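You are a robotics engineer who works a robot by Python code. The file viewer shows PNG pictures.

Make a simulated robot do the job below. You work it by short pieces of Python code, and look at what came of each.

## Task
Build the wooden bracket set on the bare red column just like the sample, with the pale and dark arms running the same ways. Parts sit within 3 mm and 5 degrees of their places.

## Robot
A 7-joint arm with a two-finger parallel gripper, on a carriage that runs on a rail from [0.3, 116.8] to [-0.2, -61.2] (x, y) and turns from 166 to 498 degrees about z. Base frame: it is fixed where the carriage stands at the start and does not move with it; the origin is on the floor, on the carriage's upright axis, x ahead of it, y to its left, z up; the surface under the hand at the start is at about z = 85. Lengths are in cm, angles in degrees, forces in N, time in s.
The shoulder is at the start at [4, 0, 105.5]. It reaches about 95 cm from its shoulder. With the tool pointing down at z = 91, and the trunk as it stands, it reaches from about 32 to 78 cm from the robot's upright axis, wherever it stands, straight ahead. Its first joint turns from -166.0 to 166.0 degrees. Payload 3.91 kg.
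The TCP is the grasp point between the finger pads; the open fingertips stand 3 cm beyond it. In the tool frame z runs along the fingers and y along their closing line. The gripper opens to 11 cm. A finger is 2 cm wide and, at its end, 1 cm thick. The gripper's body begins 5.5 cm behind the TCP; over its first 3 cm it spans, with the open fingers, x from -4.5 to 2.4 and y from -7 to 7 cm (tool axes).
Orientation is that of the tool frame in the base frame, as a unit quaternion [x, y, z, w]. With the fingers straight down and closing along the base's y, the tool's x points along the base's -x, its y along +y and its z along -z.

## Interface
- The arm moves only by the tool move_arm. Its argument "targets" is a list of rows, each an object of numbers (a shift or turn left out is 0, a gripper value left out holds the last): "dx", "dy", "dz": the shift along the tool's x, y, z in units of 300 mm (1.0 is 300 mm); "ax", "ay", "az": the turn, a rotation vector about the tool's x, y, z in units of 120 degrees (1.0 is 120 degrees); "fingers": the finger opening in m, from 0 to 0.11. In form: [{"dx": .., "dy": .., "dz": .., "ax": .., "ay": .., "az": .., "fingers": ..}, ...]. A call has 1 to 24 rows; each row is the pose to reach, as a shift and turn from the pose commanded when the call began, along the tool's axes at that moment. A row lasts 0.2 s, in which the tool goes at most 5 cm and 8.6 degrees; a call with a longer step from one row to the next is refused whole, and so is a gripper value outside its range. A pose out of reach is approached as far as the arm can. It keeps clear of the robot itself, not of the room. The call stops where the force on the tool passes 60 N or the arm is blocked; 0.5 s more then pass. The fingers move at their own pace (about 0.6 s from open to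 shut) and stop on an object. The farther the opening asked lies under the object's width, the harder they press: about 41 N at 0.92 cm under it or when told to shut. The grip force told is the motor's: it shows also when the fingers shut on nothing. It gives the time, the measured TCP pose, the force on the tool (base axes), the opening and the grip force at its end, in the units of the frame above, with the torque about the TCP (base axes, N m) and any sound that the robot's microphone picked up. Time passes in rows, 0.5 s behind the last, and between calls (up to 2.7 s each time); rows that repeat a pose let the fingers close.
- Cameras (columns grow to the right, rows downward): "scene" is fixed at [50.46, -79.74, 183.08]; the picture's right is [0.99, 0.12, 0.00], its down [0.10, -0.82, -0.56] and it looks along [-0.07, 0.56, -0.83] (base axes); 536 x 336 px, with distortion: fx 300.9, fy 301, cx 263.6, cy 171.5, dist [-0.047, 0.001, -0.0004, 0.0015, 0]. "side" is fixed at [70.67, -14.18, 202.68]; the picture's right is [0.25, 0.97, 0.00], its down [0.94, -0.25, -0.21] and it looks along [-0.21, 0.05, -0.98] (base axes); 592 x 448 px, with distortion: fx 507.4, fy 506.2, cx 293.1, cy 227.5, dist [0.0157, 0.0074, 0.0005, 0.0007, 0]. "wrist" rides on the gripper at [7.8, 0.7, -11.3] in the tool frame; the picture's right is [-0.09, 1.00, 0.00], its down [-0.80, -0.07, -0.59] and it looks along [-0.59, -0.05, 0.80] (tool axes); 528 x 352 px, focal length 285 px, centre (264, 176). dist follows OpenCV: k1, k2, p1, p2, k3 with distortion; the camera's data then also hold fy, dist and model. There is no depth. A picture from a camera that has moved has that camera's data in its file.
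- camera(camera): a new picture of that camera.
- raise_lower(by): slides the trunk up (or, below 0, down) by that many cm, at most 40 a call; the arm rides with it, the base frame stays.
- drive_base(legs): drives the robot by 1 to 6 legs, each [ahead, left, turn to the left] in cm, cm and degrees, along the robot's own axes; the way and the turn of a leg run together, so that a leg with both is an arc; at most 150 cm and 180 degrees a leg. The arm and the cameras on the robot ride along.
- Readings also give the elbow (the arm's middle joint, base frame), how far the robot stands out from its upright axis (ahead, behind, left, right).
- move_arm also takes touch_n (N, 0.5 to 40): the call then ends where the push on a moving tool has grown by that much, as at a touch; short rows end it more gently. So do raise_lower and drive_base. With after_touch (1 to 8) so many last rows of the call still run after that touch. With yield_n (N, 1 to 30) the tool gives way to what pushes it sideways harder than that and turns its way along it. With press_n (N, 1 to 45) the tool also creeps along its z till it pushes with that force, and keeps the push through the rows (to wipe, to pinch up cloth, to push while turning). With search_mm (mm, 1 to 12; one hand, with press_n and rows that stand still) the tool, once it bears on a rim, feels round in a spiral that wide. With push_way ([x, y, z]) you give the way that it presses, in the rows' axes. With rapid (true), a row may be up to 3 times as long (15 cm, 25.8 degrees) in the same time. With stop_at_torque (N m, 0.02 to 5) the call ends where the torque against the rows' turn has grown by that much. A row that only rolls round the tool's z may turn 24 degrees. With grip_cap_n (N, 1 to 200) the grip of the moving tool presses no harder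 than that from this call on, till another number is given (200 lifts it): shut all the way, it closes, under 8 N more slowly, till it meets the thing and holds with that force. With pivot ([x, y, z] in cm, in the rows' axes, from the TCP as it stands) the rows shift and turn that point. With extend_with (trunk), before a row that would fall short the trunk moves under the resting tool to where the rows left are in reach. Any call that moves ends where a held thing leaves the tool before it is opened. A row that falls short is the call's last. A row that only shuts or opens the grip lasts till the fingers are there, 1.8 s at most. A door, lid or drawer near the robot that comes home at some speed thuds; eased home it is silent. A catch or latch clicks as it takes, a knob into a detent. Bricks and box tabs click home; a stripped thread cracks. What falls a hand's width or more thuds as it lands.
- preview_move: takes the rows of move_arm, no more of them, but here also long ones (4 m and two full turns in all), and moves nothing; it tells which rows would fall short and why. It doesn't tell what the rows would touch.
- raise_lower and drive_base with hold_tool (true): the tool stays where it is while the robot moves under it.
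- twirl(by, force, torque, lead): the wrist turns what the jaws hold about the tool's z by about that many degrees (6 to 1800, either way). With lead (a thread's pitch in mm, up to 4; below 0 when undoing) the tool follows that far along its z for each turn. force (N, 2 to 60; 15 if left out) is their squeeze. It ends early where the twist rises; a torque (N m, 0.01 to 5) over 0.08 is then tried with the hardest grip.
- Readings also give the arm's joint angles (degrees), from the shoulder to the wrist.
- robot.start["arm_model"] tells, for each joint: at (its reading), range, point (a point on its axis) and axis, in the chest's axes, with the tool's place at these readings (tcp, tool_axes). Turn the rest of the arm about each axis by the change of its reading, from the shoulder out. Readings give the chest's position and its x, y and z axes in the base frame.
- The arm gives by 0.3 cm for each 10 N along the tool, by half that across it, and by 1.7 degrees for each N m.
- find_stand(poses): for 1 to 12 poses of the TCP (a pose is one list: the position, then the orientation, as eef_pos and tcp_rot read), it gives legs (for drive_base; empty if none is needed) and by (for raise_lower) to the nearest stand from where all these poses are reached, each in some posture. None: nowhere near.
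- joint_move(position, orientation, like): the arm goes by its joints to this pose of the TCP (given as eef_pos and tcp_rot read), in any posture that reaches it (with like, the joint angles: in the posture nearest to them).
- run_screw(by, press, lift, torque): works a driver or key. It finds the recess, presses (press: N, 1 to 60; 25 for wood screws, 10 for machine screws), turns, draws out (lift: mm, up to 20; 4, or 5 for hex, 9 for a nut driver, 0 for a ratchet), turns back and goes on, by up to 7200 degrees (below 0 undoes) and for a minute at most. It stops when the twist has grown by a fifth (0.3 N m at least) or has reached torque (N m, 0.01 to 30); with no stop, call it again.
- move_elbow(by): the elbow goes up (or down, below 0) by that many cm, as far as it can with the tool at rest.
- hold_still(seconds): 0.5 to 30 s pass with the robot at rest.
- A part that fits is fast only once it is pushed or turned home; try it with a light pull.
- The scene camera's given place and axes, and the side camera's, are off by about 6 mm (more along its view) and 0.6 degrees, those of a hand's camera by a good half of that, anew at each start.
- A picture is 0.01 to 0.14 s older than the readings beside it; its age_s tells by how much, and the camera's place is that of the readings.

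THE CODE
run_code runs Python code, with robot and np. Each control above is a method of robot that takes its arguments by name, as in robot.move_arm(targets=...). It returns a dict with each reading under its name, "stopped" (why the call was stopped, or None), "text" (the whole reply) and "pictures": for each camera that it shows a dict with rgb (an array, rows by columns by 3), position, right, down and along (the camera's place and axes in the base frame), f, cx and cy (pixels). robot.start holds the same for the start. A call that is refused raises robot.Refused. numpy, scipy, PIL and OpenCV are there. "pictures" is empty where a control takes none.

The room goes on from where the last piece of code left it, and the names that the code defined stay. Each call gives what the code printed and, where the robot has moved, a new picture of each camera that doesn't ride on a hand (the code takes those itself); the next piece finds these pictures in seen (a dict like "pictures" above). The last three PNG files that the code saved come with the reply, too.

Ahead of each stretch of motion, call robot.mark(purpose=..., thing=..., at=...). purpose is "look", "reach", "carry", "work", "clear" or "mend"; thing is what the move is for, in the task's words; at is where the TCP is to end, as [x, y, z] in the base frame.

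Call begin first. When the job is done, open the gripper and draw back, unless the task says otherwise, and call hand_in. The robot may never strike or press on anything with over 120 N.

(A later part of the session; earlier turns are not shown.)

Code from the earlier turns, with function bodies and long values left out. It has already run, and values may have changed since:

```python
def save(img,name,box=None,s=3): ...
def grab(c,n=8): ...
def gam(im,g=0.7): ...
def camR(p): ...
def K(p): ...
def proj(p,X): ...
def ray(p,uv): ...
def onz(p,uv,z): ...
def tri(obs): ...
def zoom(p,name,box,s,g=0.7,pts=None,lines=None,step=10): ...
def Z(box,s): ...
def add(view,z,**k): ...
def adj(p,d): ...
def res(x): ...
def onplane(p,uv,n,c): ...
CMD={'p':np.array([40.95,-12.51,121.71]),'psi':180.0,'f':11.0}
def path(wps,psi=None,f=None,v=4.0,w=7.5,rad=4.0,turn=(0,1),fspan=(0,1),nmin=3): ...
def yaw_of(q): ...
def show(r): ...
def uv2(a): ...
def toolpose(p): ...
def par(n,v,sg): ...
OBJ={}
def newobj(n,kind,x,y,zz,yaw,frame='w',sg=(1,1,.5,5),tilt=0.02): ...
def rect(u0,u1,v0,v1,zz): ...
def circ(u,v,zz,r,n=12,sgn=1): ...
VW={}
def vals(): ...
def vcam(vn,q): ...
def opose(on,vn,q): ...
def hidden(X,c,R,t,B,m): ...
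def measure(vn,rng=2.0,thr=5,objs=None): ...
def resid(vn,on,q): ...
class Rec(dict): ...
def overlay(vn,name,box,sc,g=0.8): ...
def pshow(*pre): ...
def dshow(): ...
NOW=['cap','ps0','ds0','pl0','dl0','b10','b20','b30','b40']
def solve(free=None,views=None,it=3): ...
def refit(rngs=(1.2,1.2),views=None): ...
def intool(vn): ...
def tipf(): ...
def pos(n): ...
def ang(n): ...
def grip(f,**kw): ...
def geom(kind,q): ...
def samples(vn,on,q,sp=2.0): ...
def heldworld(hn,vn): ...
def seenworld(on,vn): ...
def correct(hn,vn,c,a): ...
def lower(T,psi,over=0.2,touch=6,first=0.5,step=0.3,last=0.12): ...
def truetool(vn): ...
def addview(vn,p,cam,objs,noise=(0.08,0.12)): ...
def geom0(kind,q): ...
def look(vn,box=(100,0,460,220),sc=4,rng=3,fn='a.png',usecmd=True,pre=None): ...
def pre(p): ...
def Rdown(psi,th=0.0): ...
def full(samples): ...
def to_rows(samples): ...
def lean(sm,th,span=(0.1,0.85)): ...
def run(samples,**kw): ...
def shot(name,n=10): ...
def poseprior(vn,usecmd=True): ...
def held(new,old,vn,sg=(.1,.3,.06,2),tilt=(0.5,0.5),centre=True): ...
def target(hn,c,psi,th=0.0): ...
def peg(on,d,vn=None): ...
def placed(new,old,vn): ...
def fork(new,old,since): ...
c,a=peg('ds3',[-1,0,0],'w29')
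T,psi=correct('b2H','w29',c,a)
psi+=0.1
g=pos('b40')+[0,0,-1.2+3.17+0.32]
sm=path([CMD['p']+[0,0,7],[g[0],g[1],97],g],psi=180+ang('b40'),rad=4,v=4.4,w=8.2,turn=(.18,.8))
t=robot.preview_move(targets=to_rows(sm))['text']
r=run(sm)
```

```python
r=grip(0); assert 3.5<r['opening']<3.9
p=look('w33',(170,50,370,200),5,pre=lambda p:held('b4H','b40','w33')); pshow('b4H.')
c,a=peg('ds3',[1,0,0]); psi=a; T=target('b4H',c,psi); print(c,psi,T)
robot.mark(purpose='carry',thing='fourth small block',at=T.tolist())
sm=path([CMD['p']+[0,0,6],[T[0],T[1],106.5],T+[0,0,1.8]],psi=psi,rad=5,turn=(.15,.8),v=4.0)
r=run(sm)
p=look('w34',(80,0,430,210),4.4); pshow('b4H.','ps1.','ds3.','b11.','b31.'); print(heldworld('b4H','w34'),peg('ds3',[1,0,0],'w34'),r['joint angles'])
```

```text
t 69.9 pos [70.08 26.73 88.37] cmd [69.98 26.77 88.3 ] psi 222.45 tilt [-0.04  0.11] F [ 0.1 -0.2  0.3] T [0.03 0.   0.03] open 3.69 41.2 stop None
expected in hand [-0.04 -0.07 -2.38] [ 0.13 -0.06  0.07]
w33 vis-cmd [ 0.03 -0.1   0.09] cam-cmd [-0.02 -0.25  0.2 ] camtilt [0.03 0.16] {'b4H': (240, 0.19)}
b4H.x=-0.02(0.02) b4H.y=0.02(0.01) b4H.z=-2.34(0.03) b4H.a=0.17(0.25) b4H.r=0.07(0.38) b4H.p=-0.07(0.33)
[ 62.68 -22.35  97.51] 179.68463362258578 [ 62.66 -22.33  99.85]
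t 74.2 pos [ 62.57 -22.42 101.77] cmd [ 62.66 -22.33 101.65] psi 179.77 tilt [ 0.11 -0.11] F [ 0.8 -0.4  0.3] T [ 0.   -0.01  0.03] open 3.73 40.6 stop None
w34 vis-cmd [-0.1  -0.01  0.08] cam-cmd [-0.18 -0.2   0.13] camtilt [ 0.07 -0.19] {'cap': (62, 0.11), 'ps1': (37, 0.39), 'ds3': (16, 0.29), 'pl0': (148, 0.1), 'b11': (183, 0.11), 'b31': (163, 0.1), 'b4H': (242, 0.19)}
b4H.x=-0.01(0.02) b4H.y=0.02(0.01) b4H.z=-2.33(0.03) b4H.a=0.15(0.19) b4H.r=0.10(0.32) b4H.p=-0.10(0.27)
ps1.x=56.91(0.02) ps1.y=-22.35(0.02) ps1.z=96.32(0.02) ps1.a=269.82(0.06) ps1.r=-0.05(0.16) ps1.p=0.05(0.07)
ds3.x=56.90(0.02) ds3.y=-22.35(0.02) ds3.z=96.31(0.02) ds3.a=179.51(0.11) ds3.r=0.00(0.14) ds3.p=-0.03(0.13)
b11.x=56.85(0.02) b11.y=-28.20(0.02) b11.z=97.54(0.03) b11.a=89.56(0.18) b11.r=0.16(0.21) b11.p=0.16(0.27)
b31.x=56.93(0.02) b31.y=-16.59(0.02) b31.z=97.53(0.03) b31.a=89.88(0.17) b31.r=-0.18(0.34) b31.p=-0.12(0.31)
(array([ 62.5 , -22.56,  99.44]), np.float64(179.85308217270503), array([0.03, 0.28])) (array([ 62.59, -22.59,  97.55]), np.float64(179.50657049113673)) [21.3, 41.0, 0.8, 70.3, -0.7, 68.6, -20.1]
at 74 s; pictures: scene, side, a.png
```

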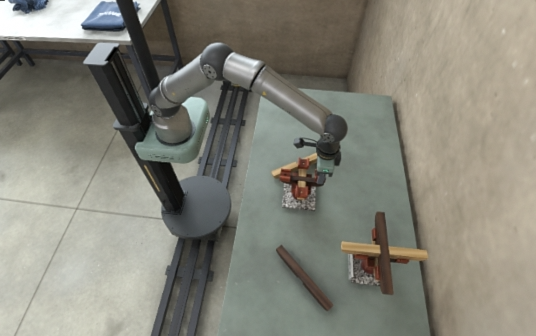

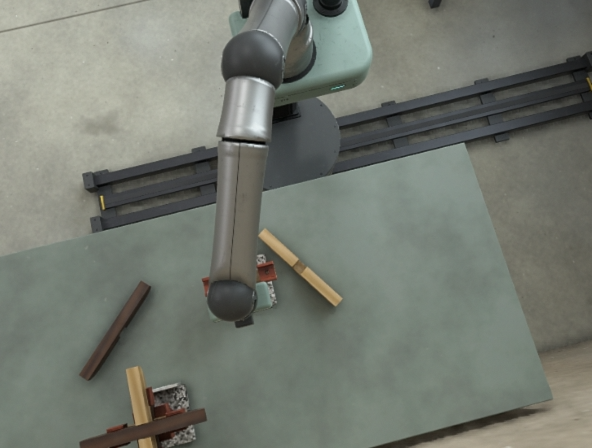

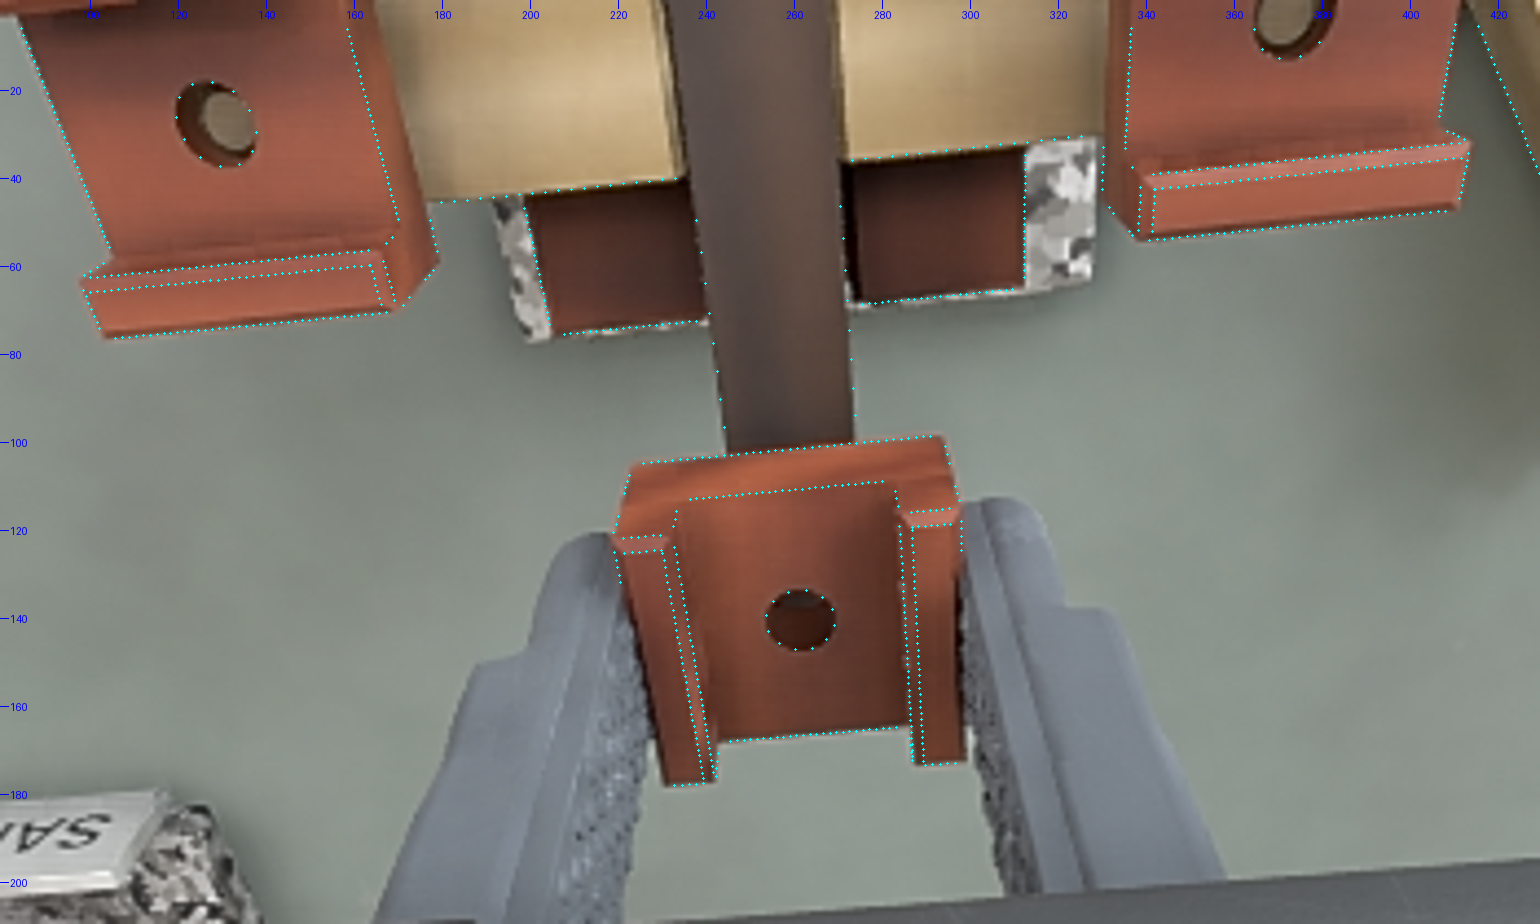

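```python
c,a=peg('ds3',[1,0,0],'w34'); T,psi=correct('b4H','w34',c,a); psi+=0.1; print(T,psi)
robot.mark(purpose='carry',thing='fourth small block',at=T.tolist())
r=lower(T,psi,over=-0.03,touch=4.5,first=0.35,step=0.3,last=0.2)
p=look('w35',(80,0,430,210),4.4,usecmd=False); print(heldworld('b4H','w35'),peg('ds3',[1,0,0],'w35'))
```

```text
[ 62.76 -22.36  99.76] 179.43812194101747
t 75.9 pos [ 62.86 -22.39  99.89] cmd [ 62.76 -22.36  99.79] psi 179.77 tilt [ 0.11 -0.11] F [-0.6  0.4 -1.6] T [-0.01  0.01  0.01] open 3.73 40.5 stop None
w35 vis-cmd [0.   0.03 0.1 ] cam-cmd [-0.07  0.03 -0.04] camtilt [-0.04 -0.13] {'cap': (68, 0.2), 'ps1': (37, 0.31), 'ds3': (14, 0.21), 'pl0': (139, 0.1), 'b11': (215, 0.11), 'b31': (191, 0.11), 'b4H': (226, 0.2)}
(array([ 62.7 , -22.36,  97.42]), np.float64(179.85252323856952), array([0.14, 0.26])) (array([ 62.6 , -22.4 ,  97.37]), np.float64(179.58595641826813))
at 76 s; pictures: scene, side, a.png
```

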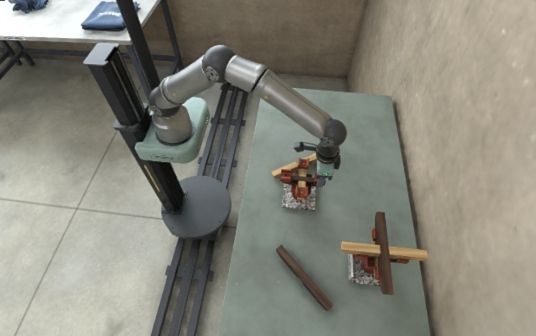

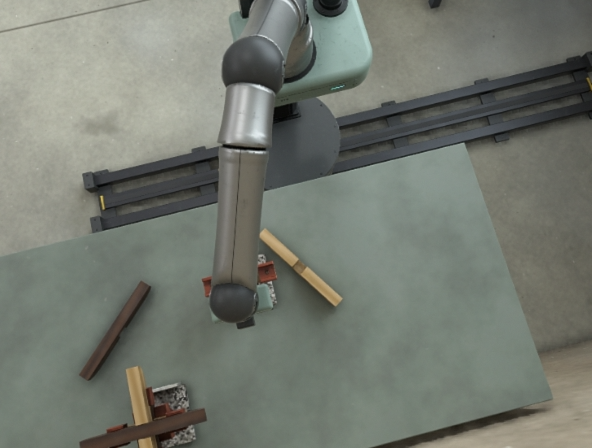

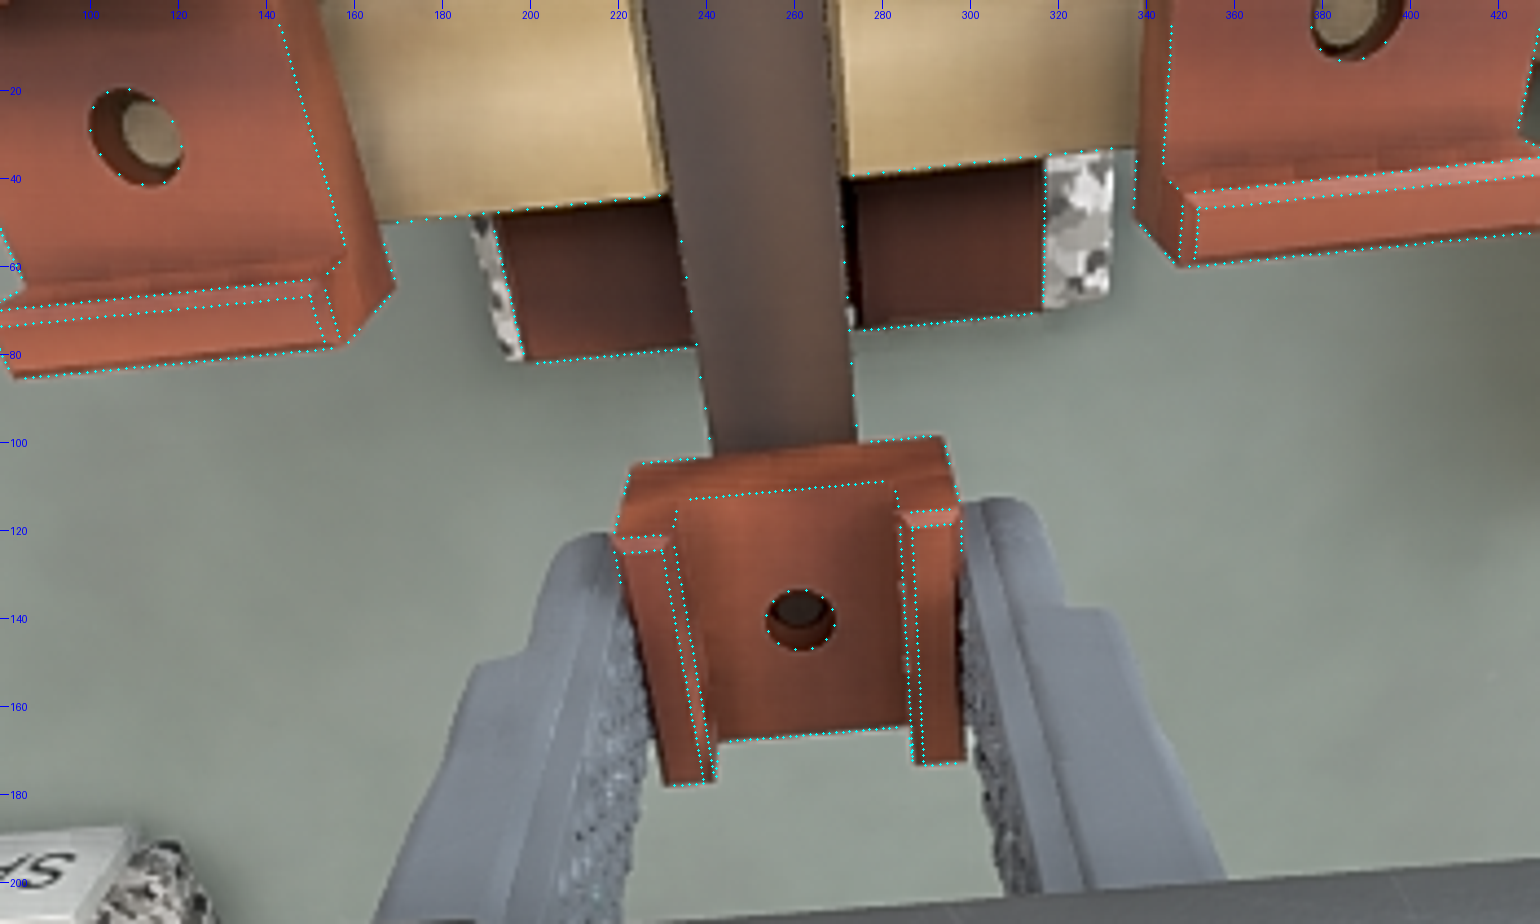

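```python
robot.mark(purpose='clear',thing='fourth small block',at=CMD['p'].tolist())
r=grip(5.2)
p=look('w36',(150,20,450,210),4,usecmd=False,pre=lambda p:placed('b41','b4H','w36'),fn='b.png'); pshow('b41.'); print(peg('ds3',[1,0,0]))
assert abs(pos('b41')[2]-97.53)<.15 and abs(ang('b41')-179.6)<1.2
g=pos('pl0')+2.7*uv2(ang('pl0'))+[0,0,-3+3.17+0.35]; print(g)
sm=path([CMD['p']+[0,0,5.5],[g[0]+.3,g[1]+.4,105],g+[.1,.1,6]],psi=180+ang('pl0'),f=4.2,rad=3.5,v=3.4,turn=(.25,.85),fspan=(.4,.8)); print(sm)
robot.mark(purpose='reach',thing='long pale arm',at=g.tolist())
r=run(sm)
p=look('w37',(0,0,420,260),3.6); pshow('pl0.','b21.','b31.'); print(truetool('w37')-pos('pl0'),r['joint angles'])
sd=grab('side',3); sc_=grab('scene',3)
zoom(sd,'b.png',(190,210,350,340),7); zoom(sc_,'c.png',(260,110,360,210),9)
```

```text
t 76.4 pos [ 62.86 -22.39  99.88] cmd [ 62.76 -22.36  99.79] psi 179.20 tilt [ 0.11 -0.23] F [-1.5 -0.3 -0.1] T [-0.03 -0.02  0.  ] open 5.24 0.2 stop None
w36 vis-cmd [0.   0.03 0.1 ] cam-cmd [-0.06  0.05  0.16] camtilt [ 0.05 -0.23] {'cap': (68, 0.11), 'ps1': (37, 0.31), 'ds3': (14, 0.26), 'pl0': (139, 0.1), 'b11': (214, 0.1), 'b31': (187, 0.1), 'b41': (271, 0.11)}
b41.x=62.78(0.02) b41.y=-22.37(0.02) b41.z=97.51(0.04) b41.a=179.71(0.22) b41.r=0.01(0.43) b41.p=0.11(0.37)
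(array([ 62.69, -22.4 ,  97.51]), np.float64(179.51790120093236))
[58.52 -7.82 88.33]
[[ 62.76 -22.36 100.33 179.44   5.2 ]
 [ 62.76 -22.36 101.95 179.44   5.2 ]
 [ 62.57 -21.67 104.45 179.44   5.2 ]
 [ 61.8  -18.71 105.22 181.98   5.2 ]
 [ 60.97 -15.58 105.16 187.45   5.16]
 [ 60.15 -12.45 105.1  192.94   4.95]
 [ 59.33  -9.35 104.82 198.43   4.74]
 [ 58.79  -7.56 102.41 203.92   4.53]
 [ 58.71  -7.58  99.18 209.41   4.33]
 [ 58.66  -7.66  96.48 212.93   4.2 ]
 [ 58.63  -7.7   94.87 213.03   4.2 ]
 [ 58.62  -7.72  94.33 213.03   4.2 ]]
t 79.2 pos [58.7  -7.62 94.43] cmd [58.62 -7.72 94.33] psi 212.99 tilt [ 0.03 -0.11] F [ 0.7 -0.8 -0.4] T [ 0.01 -0.01  0.01] open 4.24 0.0 stop None
w37 vis-cmd [-0.    0.02  0.12] cam-cmd [-0.02 -0.09  0.12] camtilt [ 0.05 -0.16] {'pl0': (135, 0.2), 'b31': (187, 0.18)}
pl0.x=56.26(0.02) pl0.y=-9.29(0.02) pl0.z=87.81(0.02) pl0.a=33.02(0.05)
b21.x=51.06(0.03) b21.y=-22.28(0.02) b21.z=97.51(0.04) b21.a=179.46(0.25) b21.r=-0.02(0.46) b21.p=0.06(0.40)
b31.x=56.93(0.02) b31.y=-16.59(0.02) b31.z=97.53(0.03) b31.a=89.89(0.10) b31.r=-0.08(0.19) b31.p=-0.08(0.18)
[2.36 1.59 6.64] [14.1, 35.1, 8.5, 94.1, -6.4, 51.3, -36.2]
at 79 s; pictures: scene, side, a.png, b.png, c.png
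```

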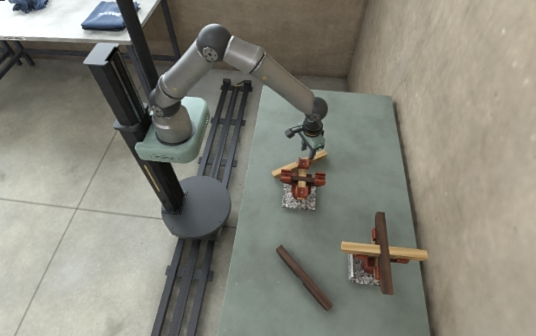

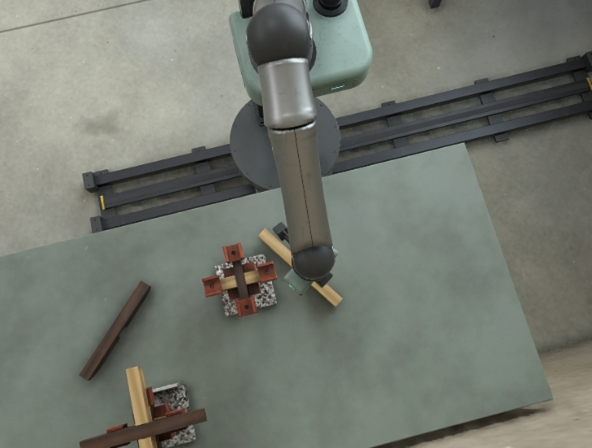

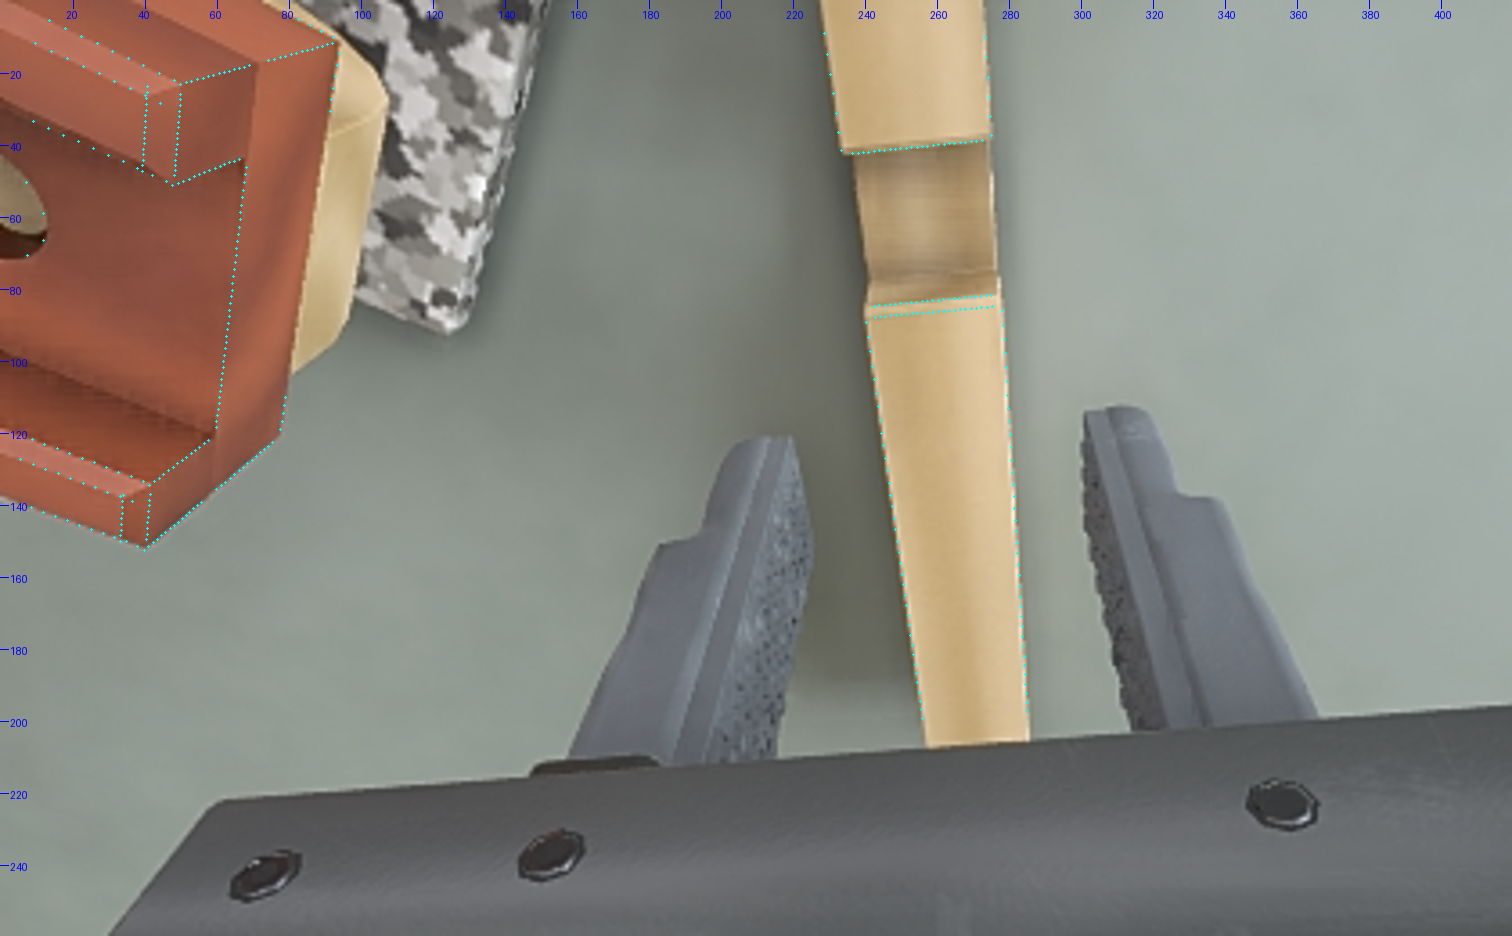

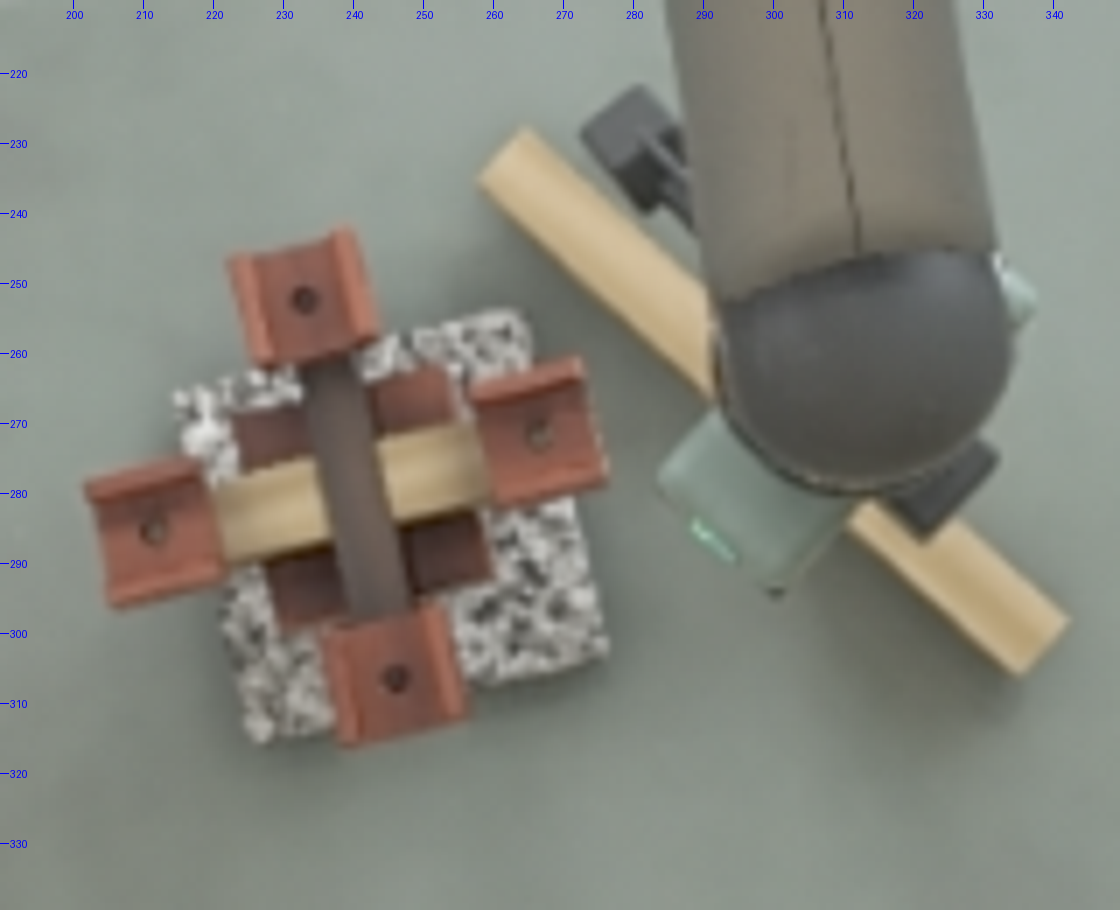

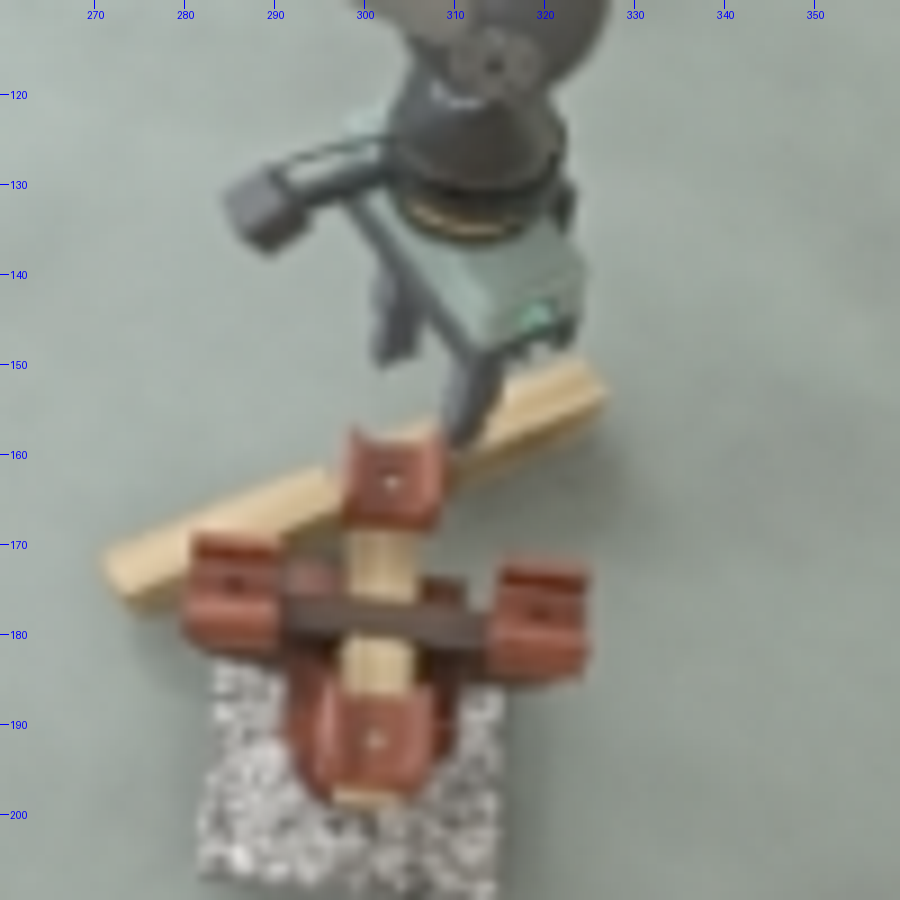

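```python
CMD['p']=CMD['p']+[0,0,.08]
g=pos('pl0')+2.7*uv2(ang('pl0'))+[0,0,-3+3.17+0.35]
r=run(path([g],psi=180+ang('pl0'),v=2.0))
r=grip(0); assert 2.1<r['opening']<2.5
p=look('w38',(170,0,370,210),4,pre=lambda p:held('plH','pl0','w38')); pshow('plH.')
c=(pos('b21')+pos('b41'))/2; c[0]=(pos('b11')[0]+pos('b31')[0])/2; c[2]+=3.0
d=pos('b21')-pos('b41'); psi=np.degrees(np.arctan2(d[1],d[0]))%360; T=target('plH',c,psi); print(c,psi,T)
robot.mark(purpose='carry',thing='long pale arm',at=T.tolist())
r=run(path([CMD['p']+[0,0,1.0]],v=0.5))
p=shot('w39'); addview('w39',p,'he',NOW); poseprior('w39'); measure('w39',3); e=resid('w39','plH',vals()); print(len(e),np.percentile(np.abs(e),[50,75,90]))
overlay('w39','b.png',(170,0,370,210),4)
```

```text
t 80.7 pos [58.5  -7.95 88.27] cmd [58.52 -7.82 88.33] psi 212.99 tilt [-0.08 -0.14] F [-0.3 -0.1  0.3] T [0.03 0.03 0.02] open 4.24 0.2 stop None
t 81.2 pos [58.51 -7.94 88.26] cmd [58.52 -7.82 88.33] psi 212.99 tilt [-0.08 -0.14] F [0.4 0.  0.1] T [-0.02  0.06  0.  ] open 2.38 41.2 stop None
expected in hand [ 2.64 -0.04 -0.47] [-0.01  0.12 -0.07]
w38 vis-cmd [-0.03 -0.07 -0.06] cam-cmd [-0.07 -0.08 -0.11] camtilt [-0.1  -0.24] {'plH': (89, 0.19)}
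plH.x=2.67(0.02) plH.y=0.01(0.02) plH.z=-0.49(0.04) plH.a=-0.15(0.25) plH.r=-0.04(0.48) plH.p=0.07(0.43)
[ 56.89 -22.32 100.51] 179.58266801627857 [ 59.57 -22.33 101.  ]
t 82.1 pos [58.57 -7.81 89.31] cmd [58.52 -7.82 89.33] psi 212.99 tilt [ 0.03 -0.11] F [-1.1 -0.4 -1.5] T [-0.01 -0.02  0.01] open 2.38 40.9 stop None
93 [0.3  0.6  1.98]
at 82 s; pictures: scene, side, a.png, b.png
```

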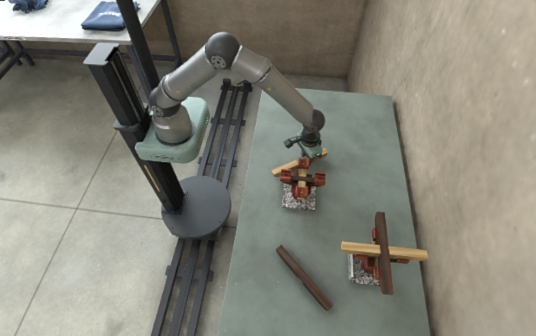

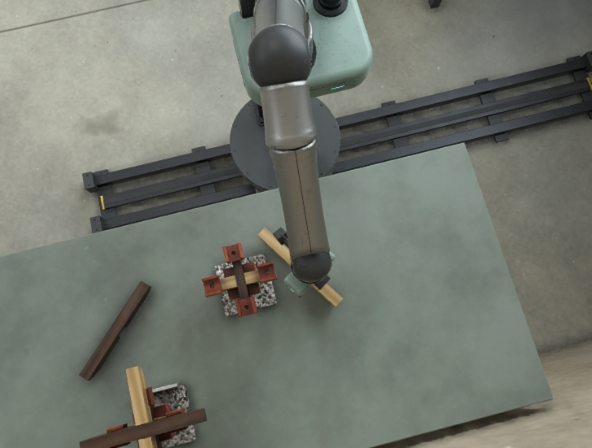

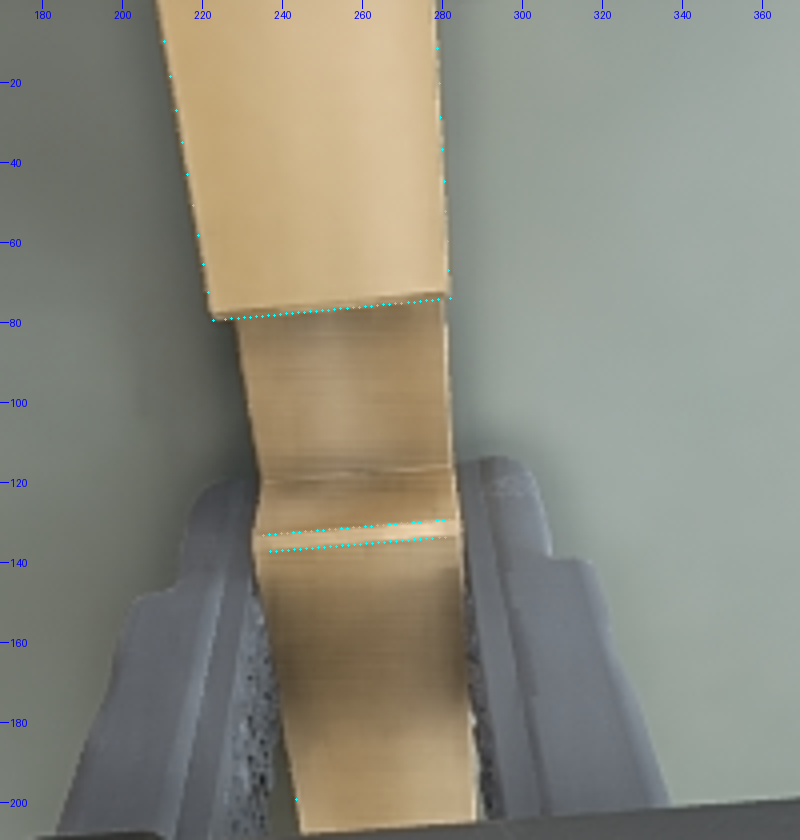

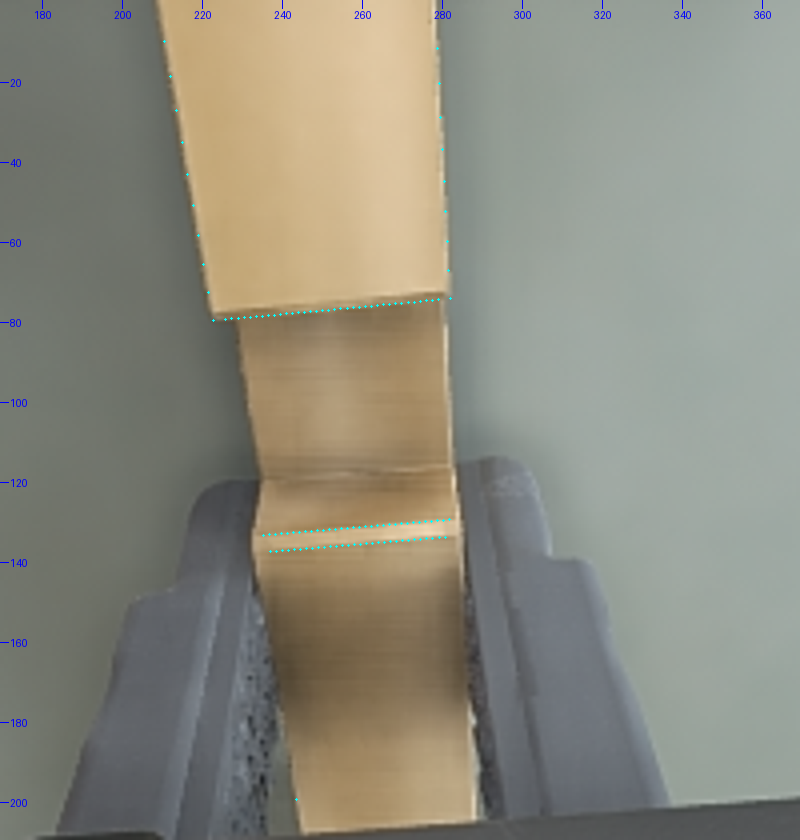

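```python
measure('w39',1.2)
sm=path([[CMD['p'][0]+.2,CMD['p'][1]+.2,105.5],[T[0],T[1],105.5],T+[0,0,1.9]],psi=psi+.1,rad=3.5,turn=(.35,.88),v=3.2); print(sm[:,:4])
r=run(sm)
p=look('w40',(60,0,460,210),3.9); pshow('plH.','b11.','b31.','b21.','b41.'); print(heldworld('plH','w40'),[seenworld(b,'w40') for b in ['b11','b31','b21','b41']])
```

```text
[[ 58.53  -7.82  89.75 213.02]
 [ 58.55  -7.8   91.04 213.02]
 [ 58.57  -7.77  93.17 213.02]
 [ 58.61  -7.74  96.06 213.02]
 [ 58.64  -7.7   99.05 213.  ]
 [ 58.68  -7.67 102.05 210.15]
 [ 58.77  -8.66 104.77 204.86]
 [ 58.95 -11.49 105.5  199.58]
 [ 59.12 -14.48 105.5  194.29]
 [ 59.29 -17.47 105.5  189.01]
 [ 59.45 -20.34 105.42 183.72]
 [ 59.56 -22.24 104.59 179.93]
 [ 59.57 -22.33 103.32 179.68]
 [ 59.57 -22.33 102.9  179.68]]
t 85.4 pos [ 59.53 -22.22 102.98] cmd [ 59.57 -22.33 102.9 ] psi 179.89 tilt [ 0.23 -0.46] F [ 0.5 -0.6 -0.7] T [-0.01 -0.06 -0.02] open 2.38 40.9 stop None
w40 vis-cmd [-0.02  0.06  0.04] cam-cmd [-0.04  0.2   0.07] camtilt [ 0.15 -0.34] {'cap': (67, 0.2), 'ps1': (75, 0.3), 'plH': (85, 0.2), 'b11': (269, 0.11), 'b31': (294, 0.1)}
plH.x=2.67(0.02) plH.y=0.01(0.01) plH.z=-0.49(0.03) plH.a=-0.12(0.16) plH.r=-0.02(0.45) plH.p=0.04(0.39)
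b11.x=56.86(0.02) b11.y=-28.22(0.02) b11.z=97.53(0.03) b11.a=89.71(0.12) b11.r=0.05(0.16) b11.p=0.07(0.22)
b31.x=56.93(0.02) b31.y=-16.59(0.02) b31.z=97.53(0.02) b31.a=89.89(0.09) b31.r=-0.04(0.15) b31.p=-0.08(0.17)
b21.x=51.06(0.03) b21.y=-22.28(0.02) b21.z=97.51(0.04) b21.a=179.47(0.25) b21.r=-0.03(0.46) b21.p=0.07(0.40)
b41.x=62.78(0.02) b41.y=-22.36(0.02) b41.z=97.51(0.04) b41.a=179.72(0.22) b41.r=0.01(0.43) b41.p=0.11(0.37)
(array([ 56.85, -22.13, 102.46]), np.float64(179.64719220674698), array([-0.19,  0.33])) [(array([ 56.83, -28.08,  97.56]), np.float64(89.67773259592786)), (array([ 56.9 , -16.46,  97.55]), np.float64(89.86574289656497)), (array([ 51.04, -22.14,  97.54]), np.float64(179.43776947527144)), (array([ 62.76, -22.23,  97.53]), np.float64(179.69128814190503))]
at 85 s; pictures: scene, side, a.png
```

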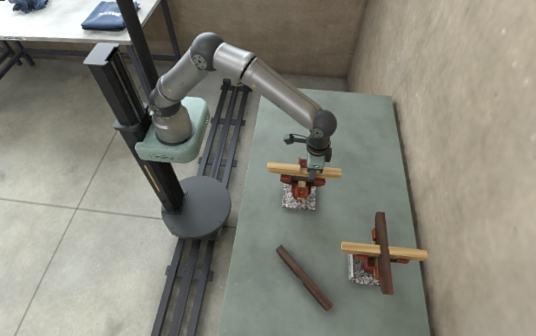

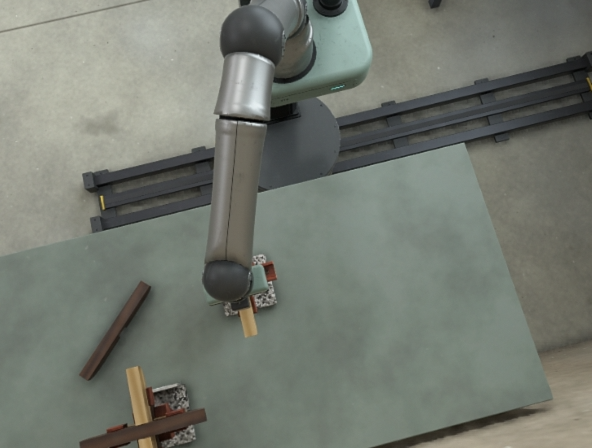

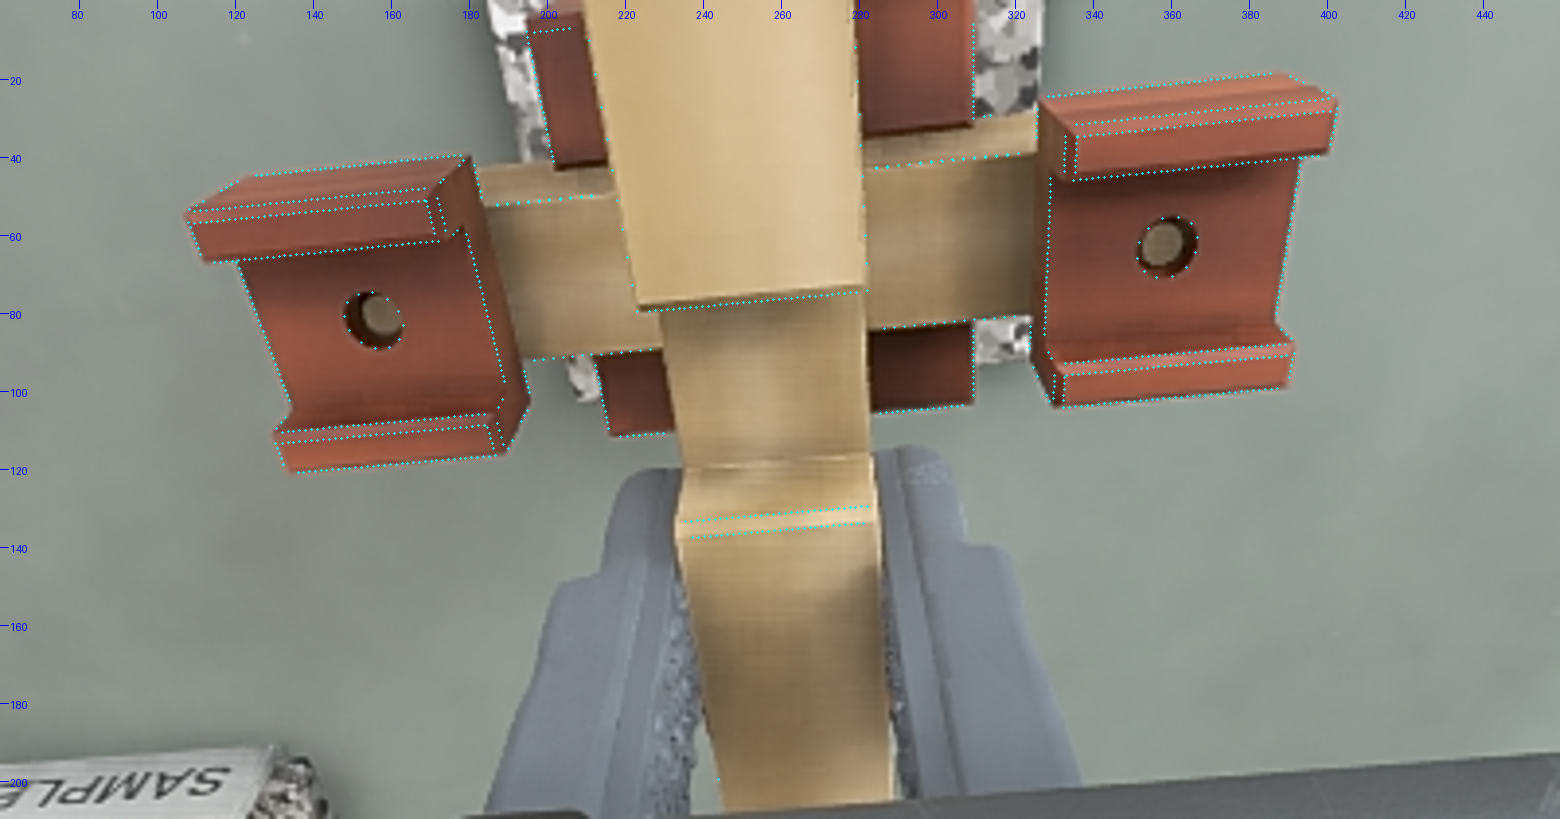

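```python
def topcentre(vn):
    b={k:seenworld(k,vn)[0] for k in ['b11','b31','b21','b41']}
    c=(b['b21']+b['b41'])/2; c[0]=(b['b11'][0]+b['b31'][0])/2; c[2]+=3.0
    d=b['b21']-b['b41']; e=b['b31']-b['b11']; return c,np.degrees(np.arctan2(d[1],d[0]))%360,np.degrees(np.arctan2(e[1],e[0]))%360
c,a,_=topcentre('w40'); T,psi=correct('plH','w40',c+[0,.02,0],a); print(T,psi)
robot.mark(purpose='carry',thing='long pale arm',at=T.tolist())
r=lower(T,psi,over=0.05,touch=4.5,first=0.35,step=0.3,last=0.15)
p=look('w41',(60,0,460,210),3.9,usecmd=False); print(heldworld('plH','w41'),topcentre('w41'))
```

```text
[ 59.58 -22.37 100.97] 179.59256449478113
t 87.3 pos [ 59.56 -22.41 101.02] cmd [ 59.58 -22.37 100.92] psi 179.66 tilt [0. 0.] F [-0.3 -0.9  1. ] T [0.02 0.12 0.01] open 2.38 41.1 stop None
w41 vis-cmd [0.01 0.04 0.04] cam-cmd [0.13 0.03 0.01] camtilt [ 0.06 -0.06] {'cap': (74, 0.19), 'ps1': (84, 0.31), 'plH': (83, 0.2), 'b11': (326, 0.11), 'b31': (350, 0.11)}
(array([ 57.04, -22.33, 100.44]), np.float64(179.36926506649704), array([-0.07,  0.07])) (array([ 57.02, -22.33, 100.48]), np.float64(179.58801923677478), np.float64(89.69286015604236))
at 87 s; pictures: scene, side, a.png
```

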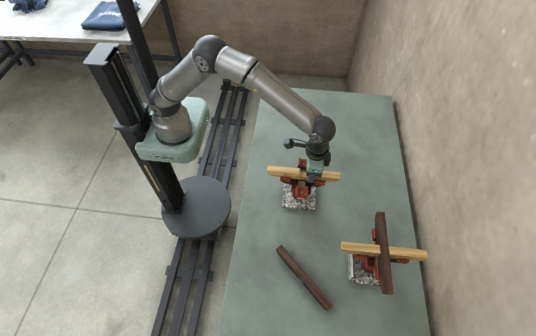

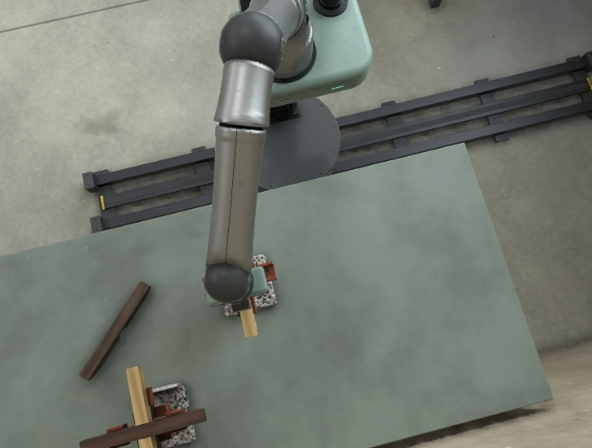

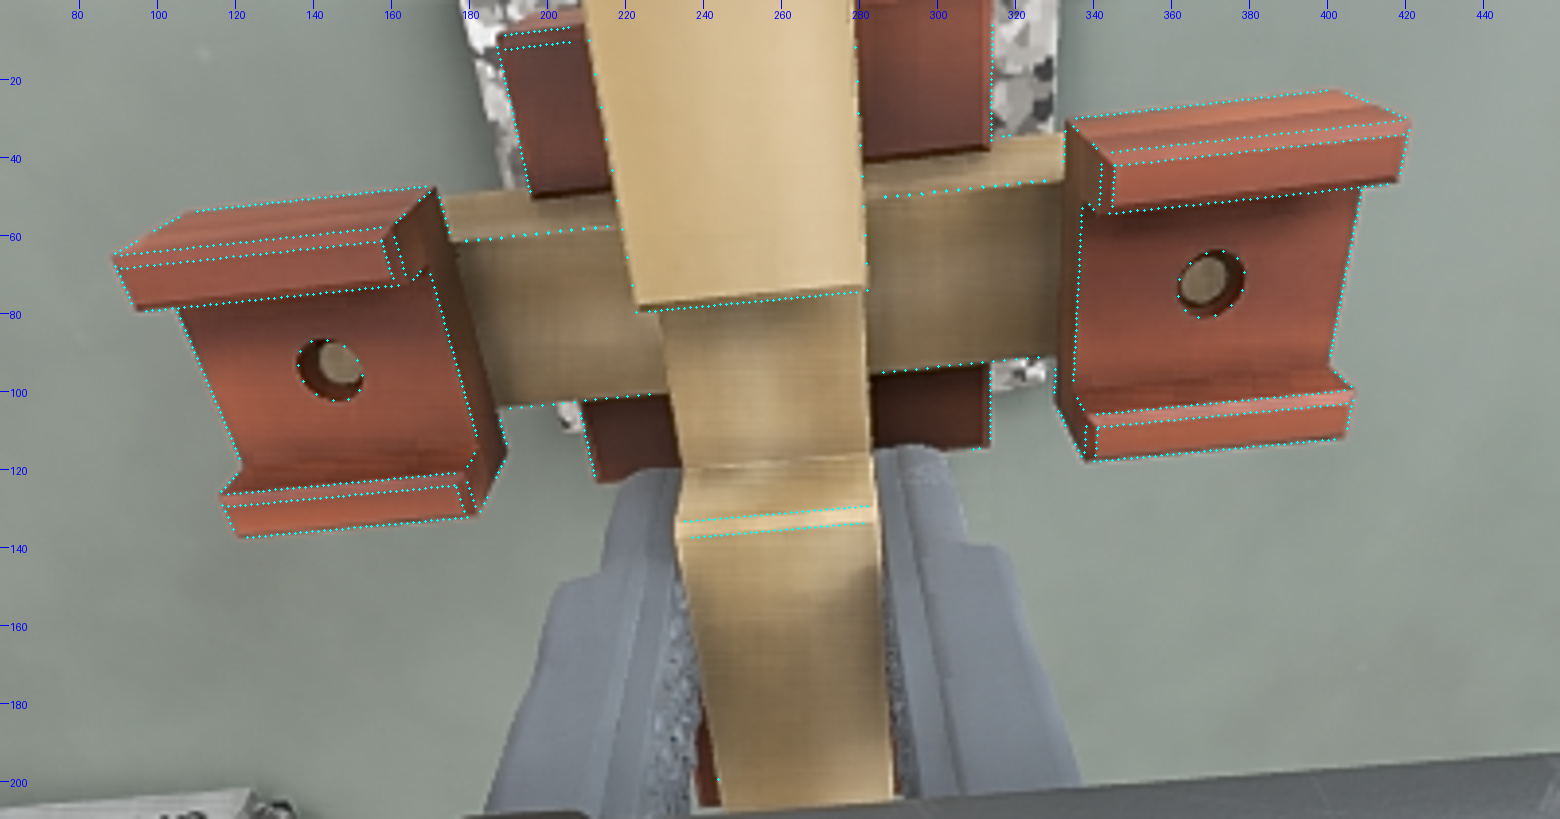

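```python
robot.mark(purpose='clear',thing='long pale arm',at=CMD['p'].tolist())
r=grip(4.0)
p=look('w42',(60,0,460,210),3.9,usecmd=False,pre=lambda p:placed('pl1','plH','w42'),fn='b.png'); pshow('pl1.','dl0.')
g=pos('dl0')+2.65*uv2(ang('dl0'))+[0,0,-3+3.17+0.38]; print(g)
sm=path([CMD['p']+[0,0,6],[57.6,-42,106],g+[-.3,.3,6],g],psi=ang('dl0'),f=4.4,rad=3.5,v=3.8,turn=(.2,.75),fspan=(.4,.45)); print(sm)
print(robot.preview_move(targets=to_rows(sm))['text'])
```

```text
t 87.8 pos [ 59.58 -22.4  100.74] cmd [ 59.58 -22.37 100.92] psi 179.66 tilt [-0.11  0.  ] F [-0.2  0.  -1. ] T [-0.01 -0.03  0.01] open 4.04 0.2 stop None
w42 vis-cmd [ 0.02  0.03 -0.09] cam-cmd [ 0.01 -0.06 -0.13] camtilt [-0.12  0.01] {'cap': (73, 0.29), 'ps1': (81, 0.3), 'pl1': (127, 0.19), 'b11': (316, 0.11), 'b31': (355, 0.19), 'b41': (54, 0.21)}
pl1.x=56.83(0.02) pl1.y=-22.31(0.02) pl1.z=100.57(0.05) pl1.a=179.36(0.11) pl1.r=-0.05(0.63) pl1.p=0.45(0.50)
dl0.x=59.59(0.03) dl0.y=-52.52(0.04) dl0.z=87.81(0.03) dl0.a=135.08(0.06)
[ 57.72 -50.65  88.36]
[[ 59.58 -22.37 101.38 179.59   4.  ]
 [ 59.58 -22.37 102.76 179.59   4.  ]
 [ 59.57 -22.52 105.04 179.59   4.  ]
 [ 59.32 -25.   106.74 178.15   4.  ]
 [ 58.95 -28.65 106.62 172.81   4.  ]
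 [ 58.58 -32.31 106.45 166.86   4.  ]
 [ 58.21 -35.97 106.28 160.91   4.3 ]
 [ 57.84 -39.62 106.04 154.96   4.4 ]
 [ 57.6  -42.88 104.45 149.01   4.4 ]
 [ 57.53 -45.17 101.58 143.06   4.4 ]
 [ 57.48 -47.31  98.59 137.34   4.4 ]
 [ 57.45 -49.34  95.52 135.08   4.4 ]
 [ 57.52 -50.37  92.49 135.08   4.4 ]
 [ 57.62 -50.55  90.2  135.08   4.4 ]
 [ 57.69 -50.62  88.82 135.08   4.4 ]
 [ 57.72 -50.65  88.36 135.08   4.4 ]]
every row is in reach
at 88 s; pictures: scene, side, b.png
```

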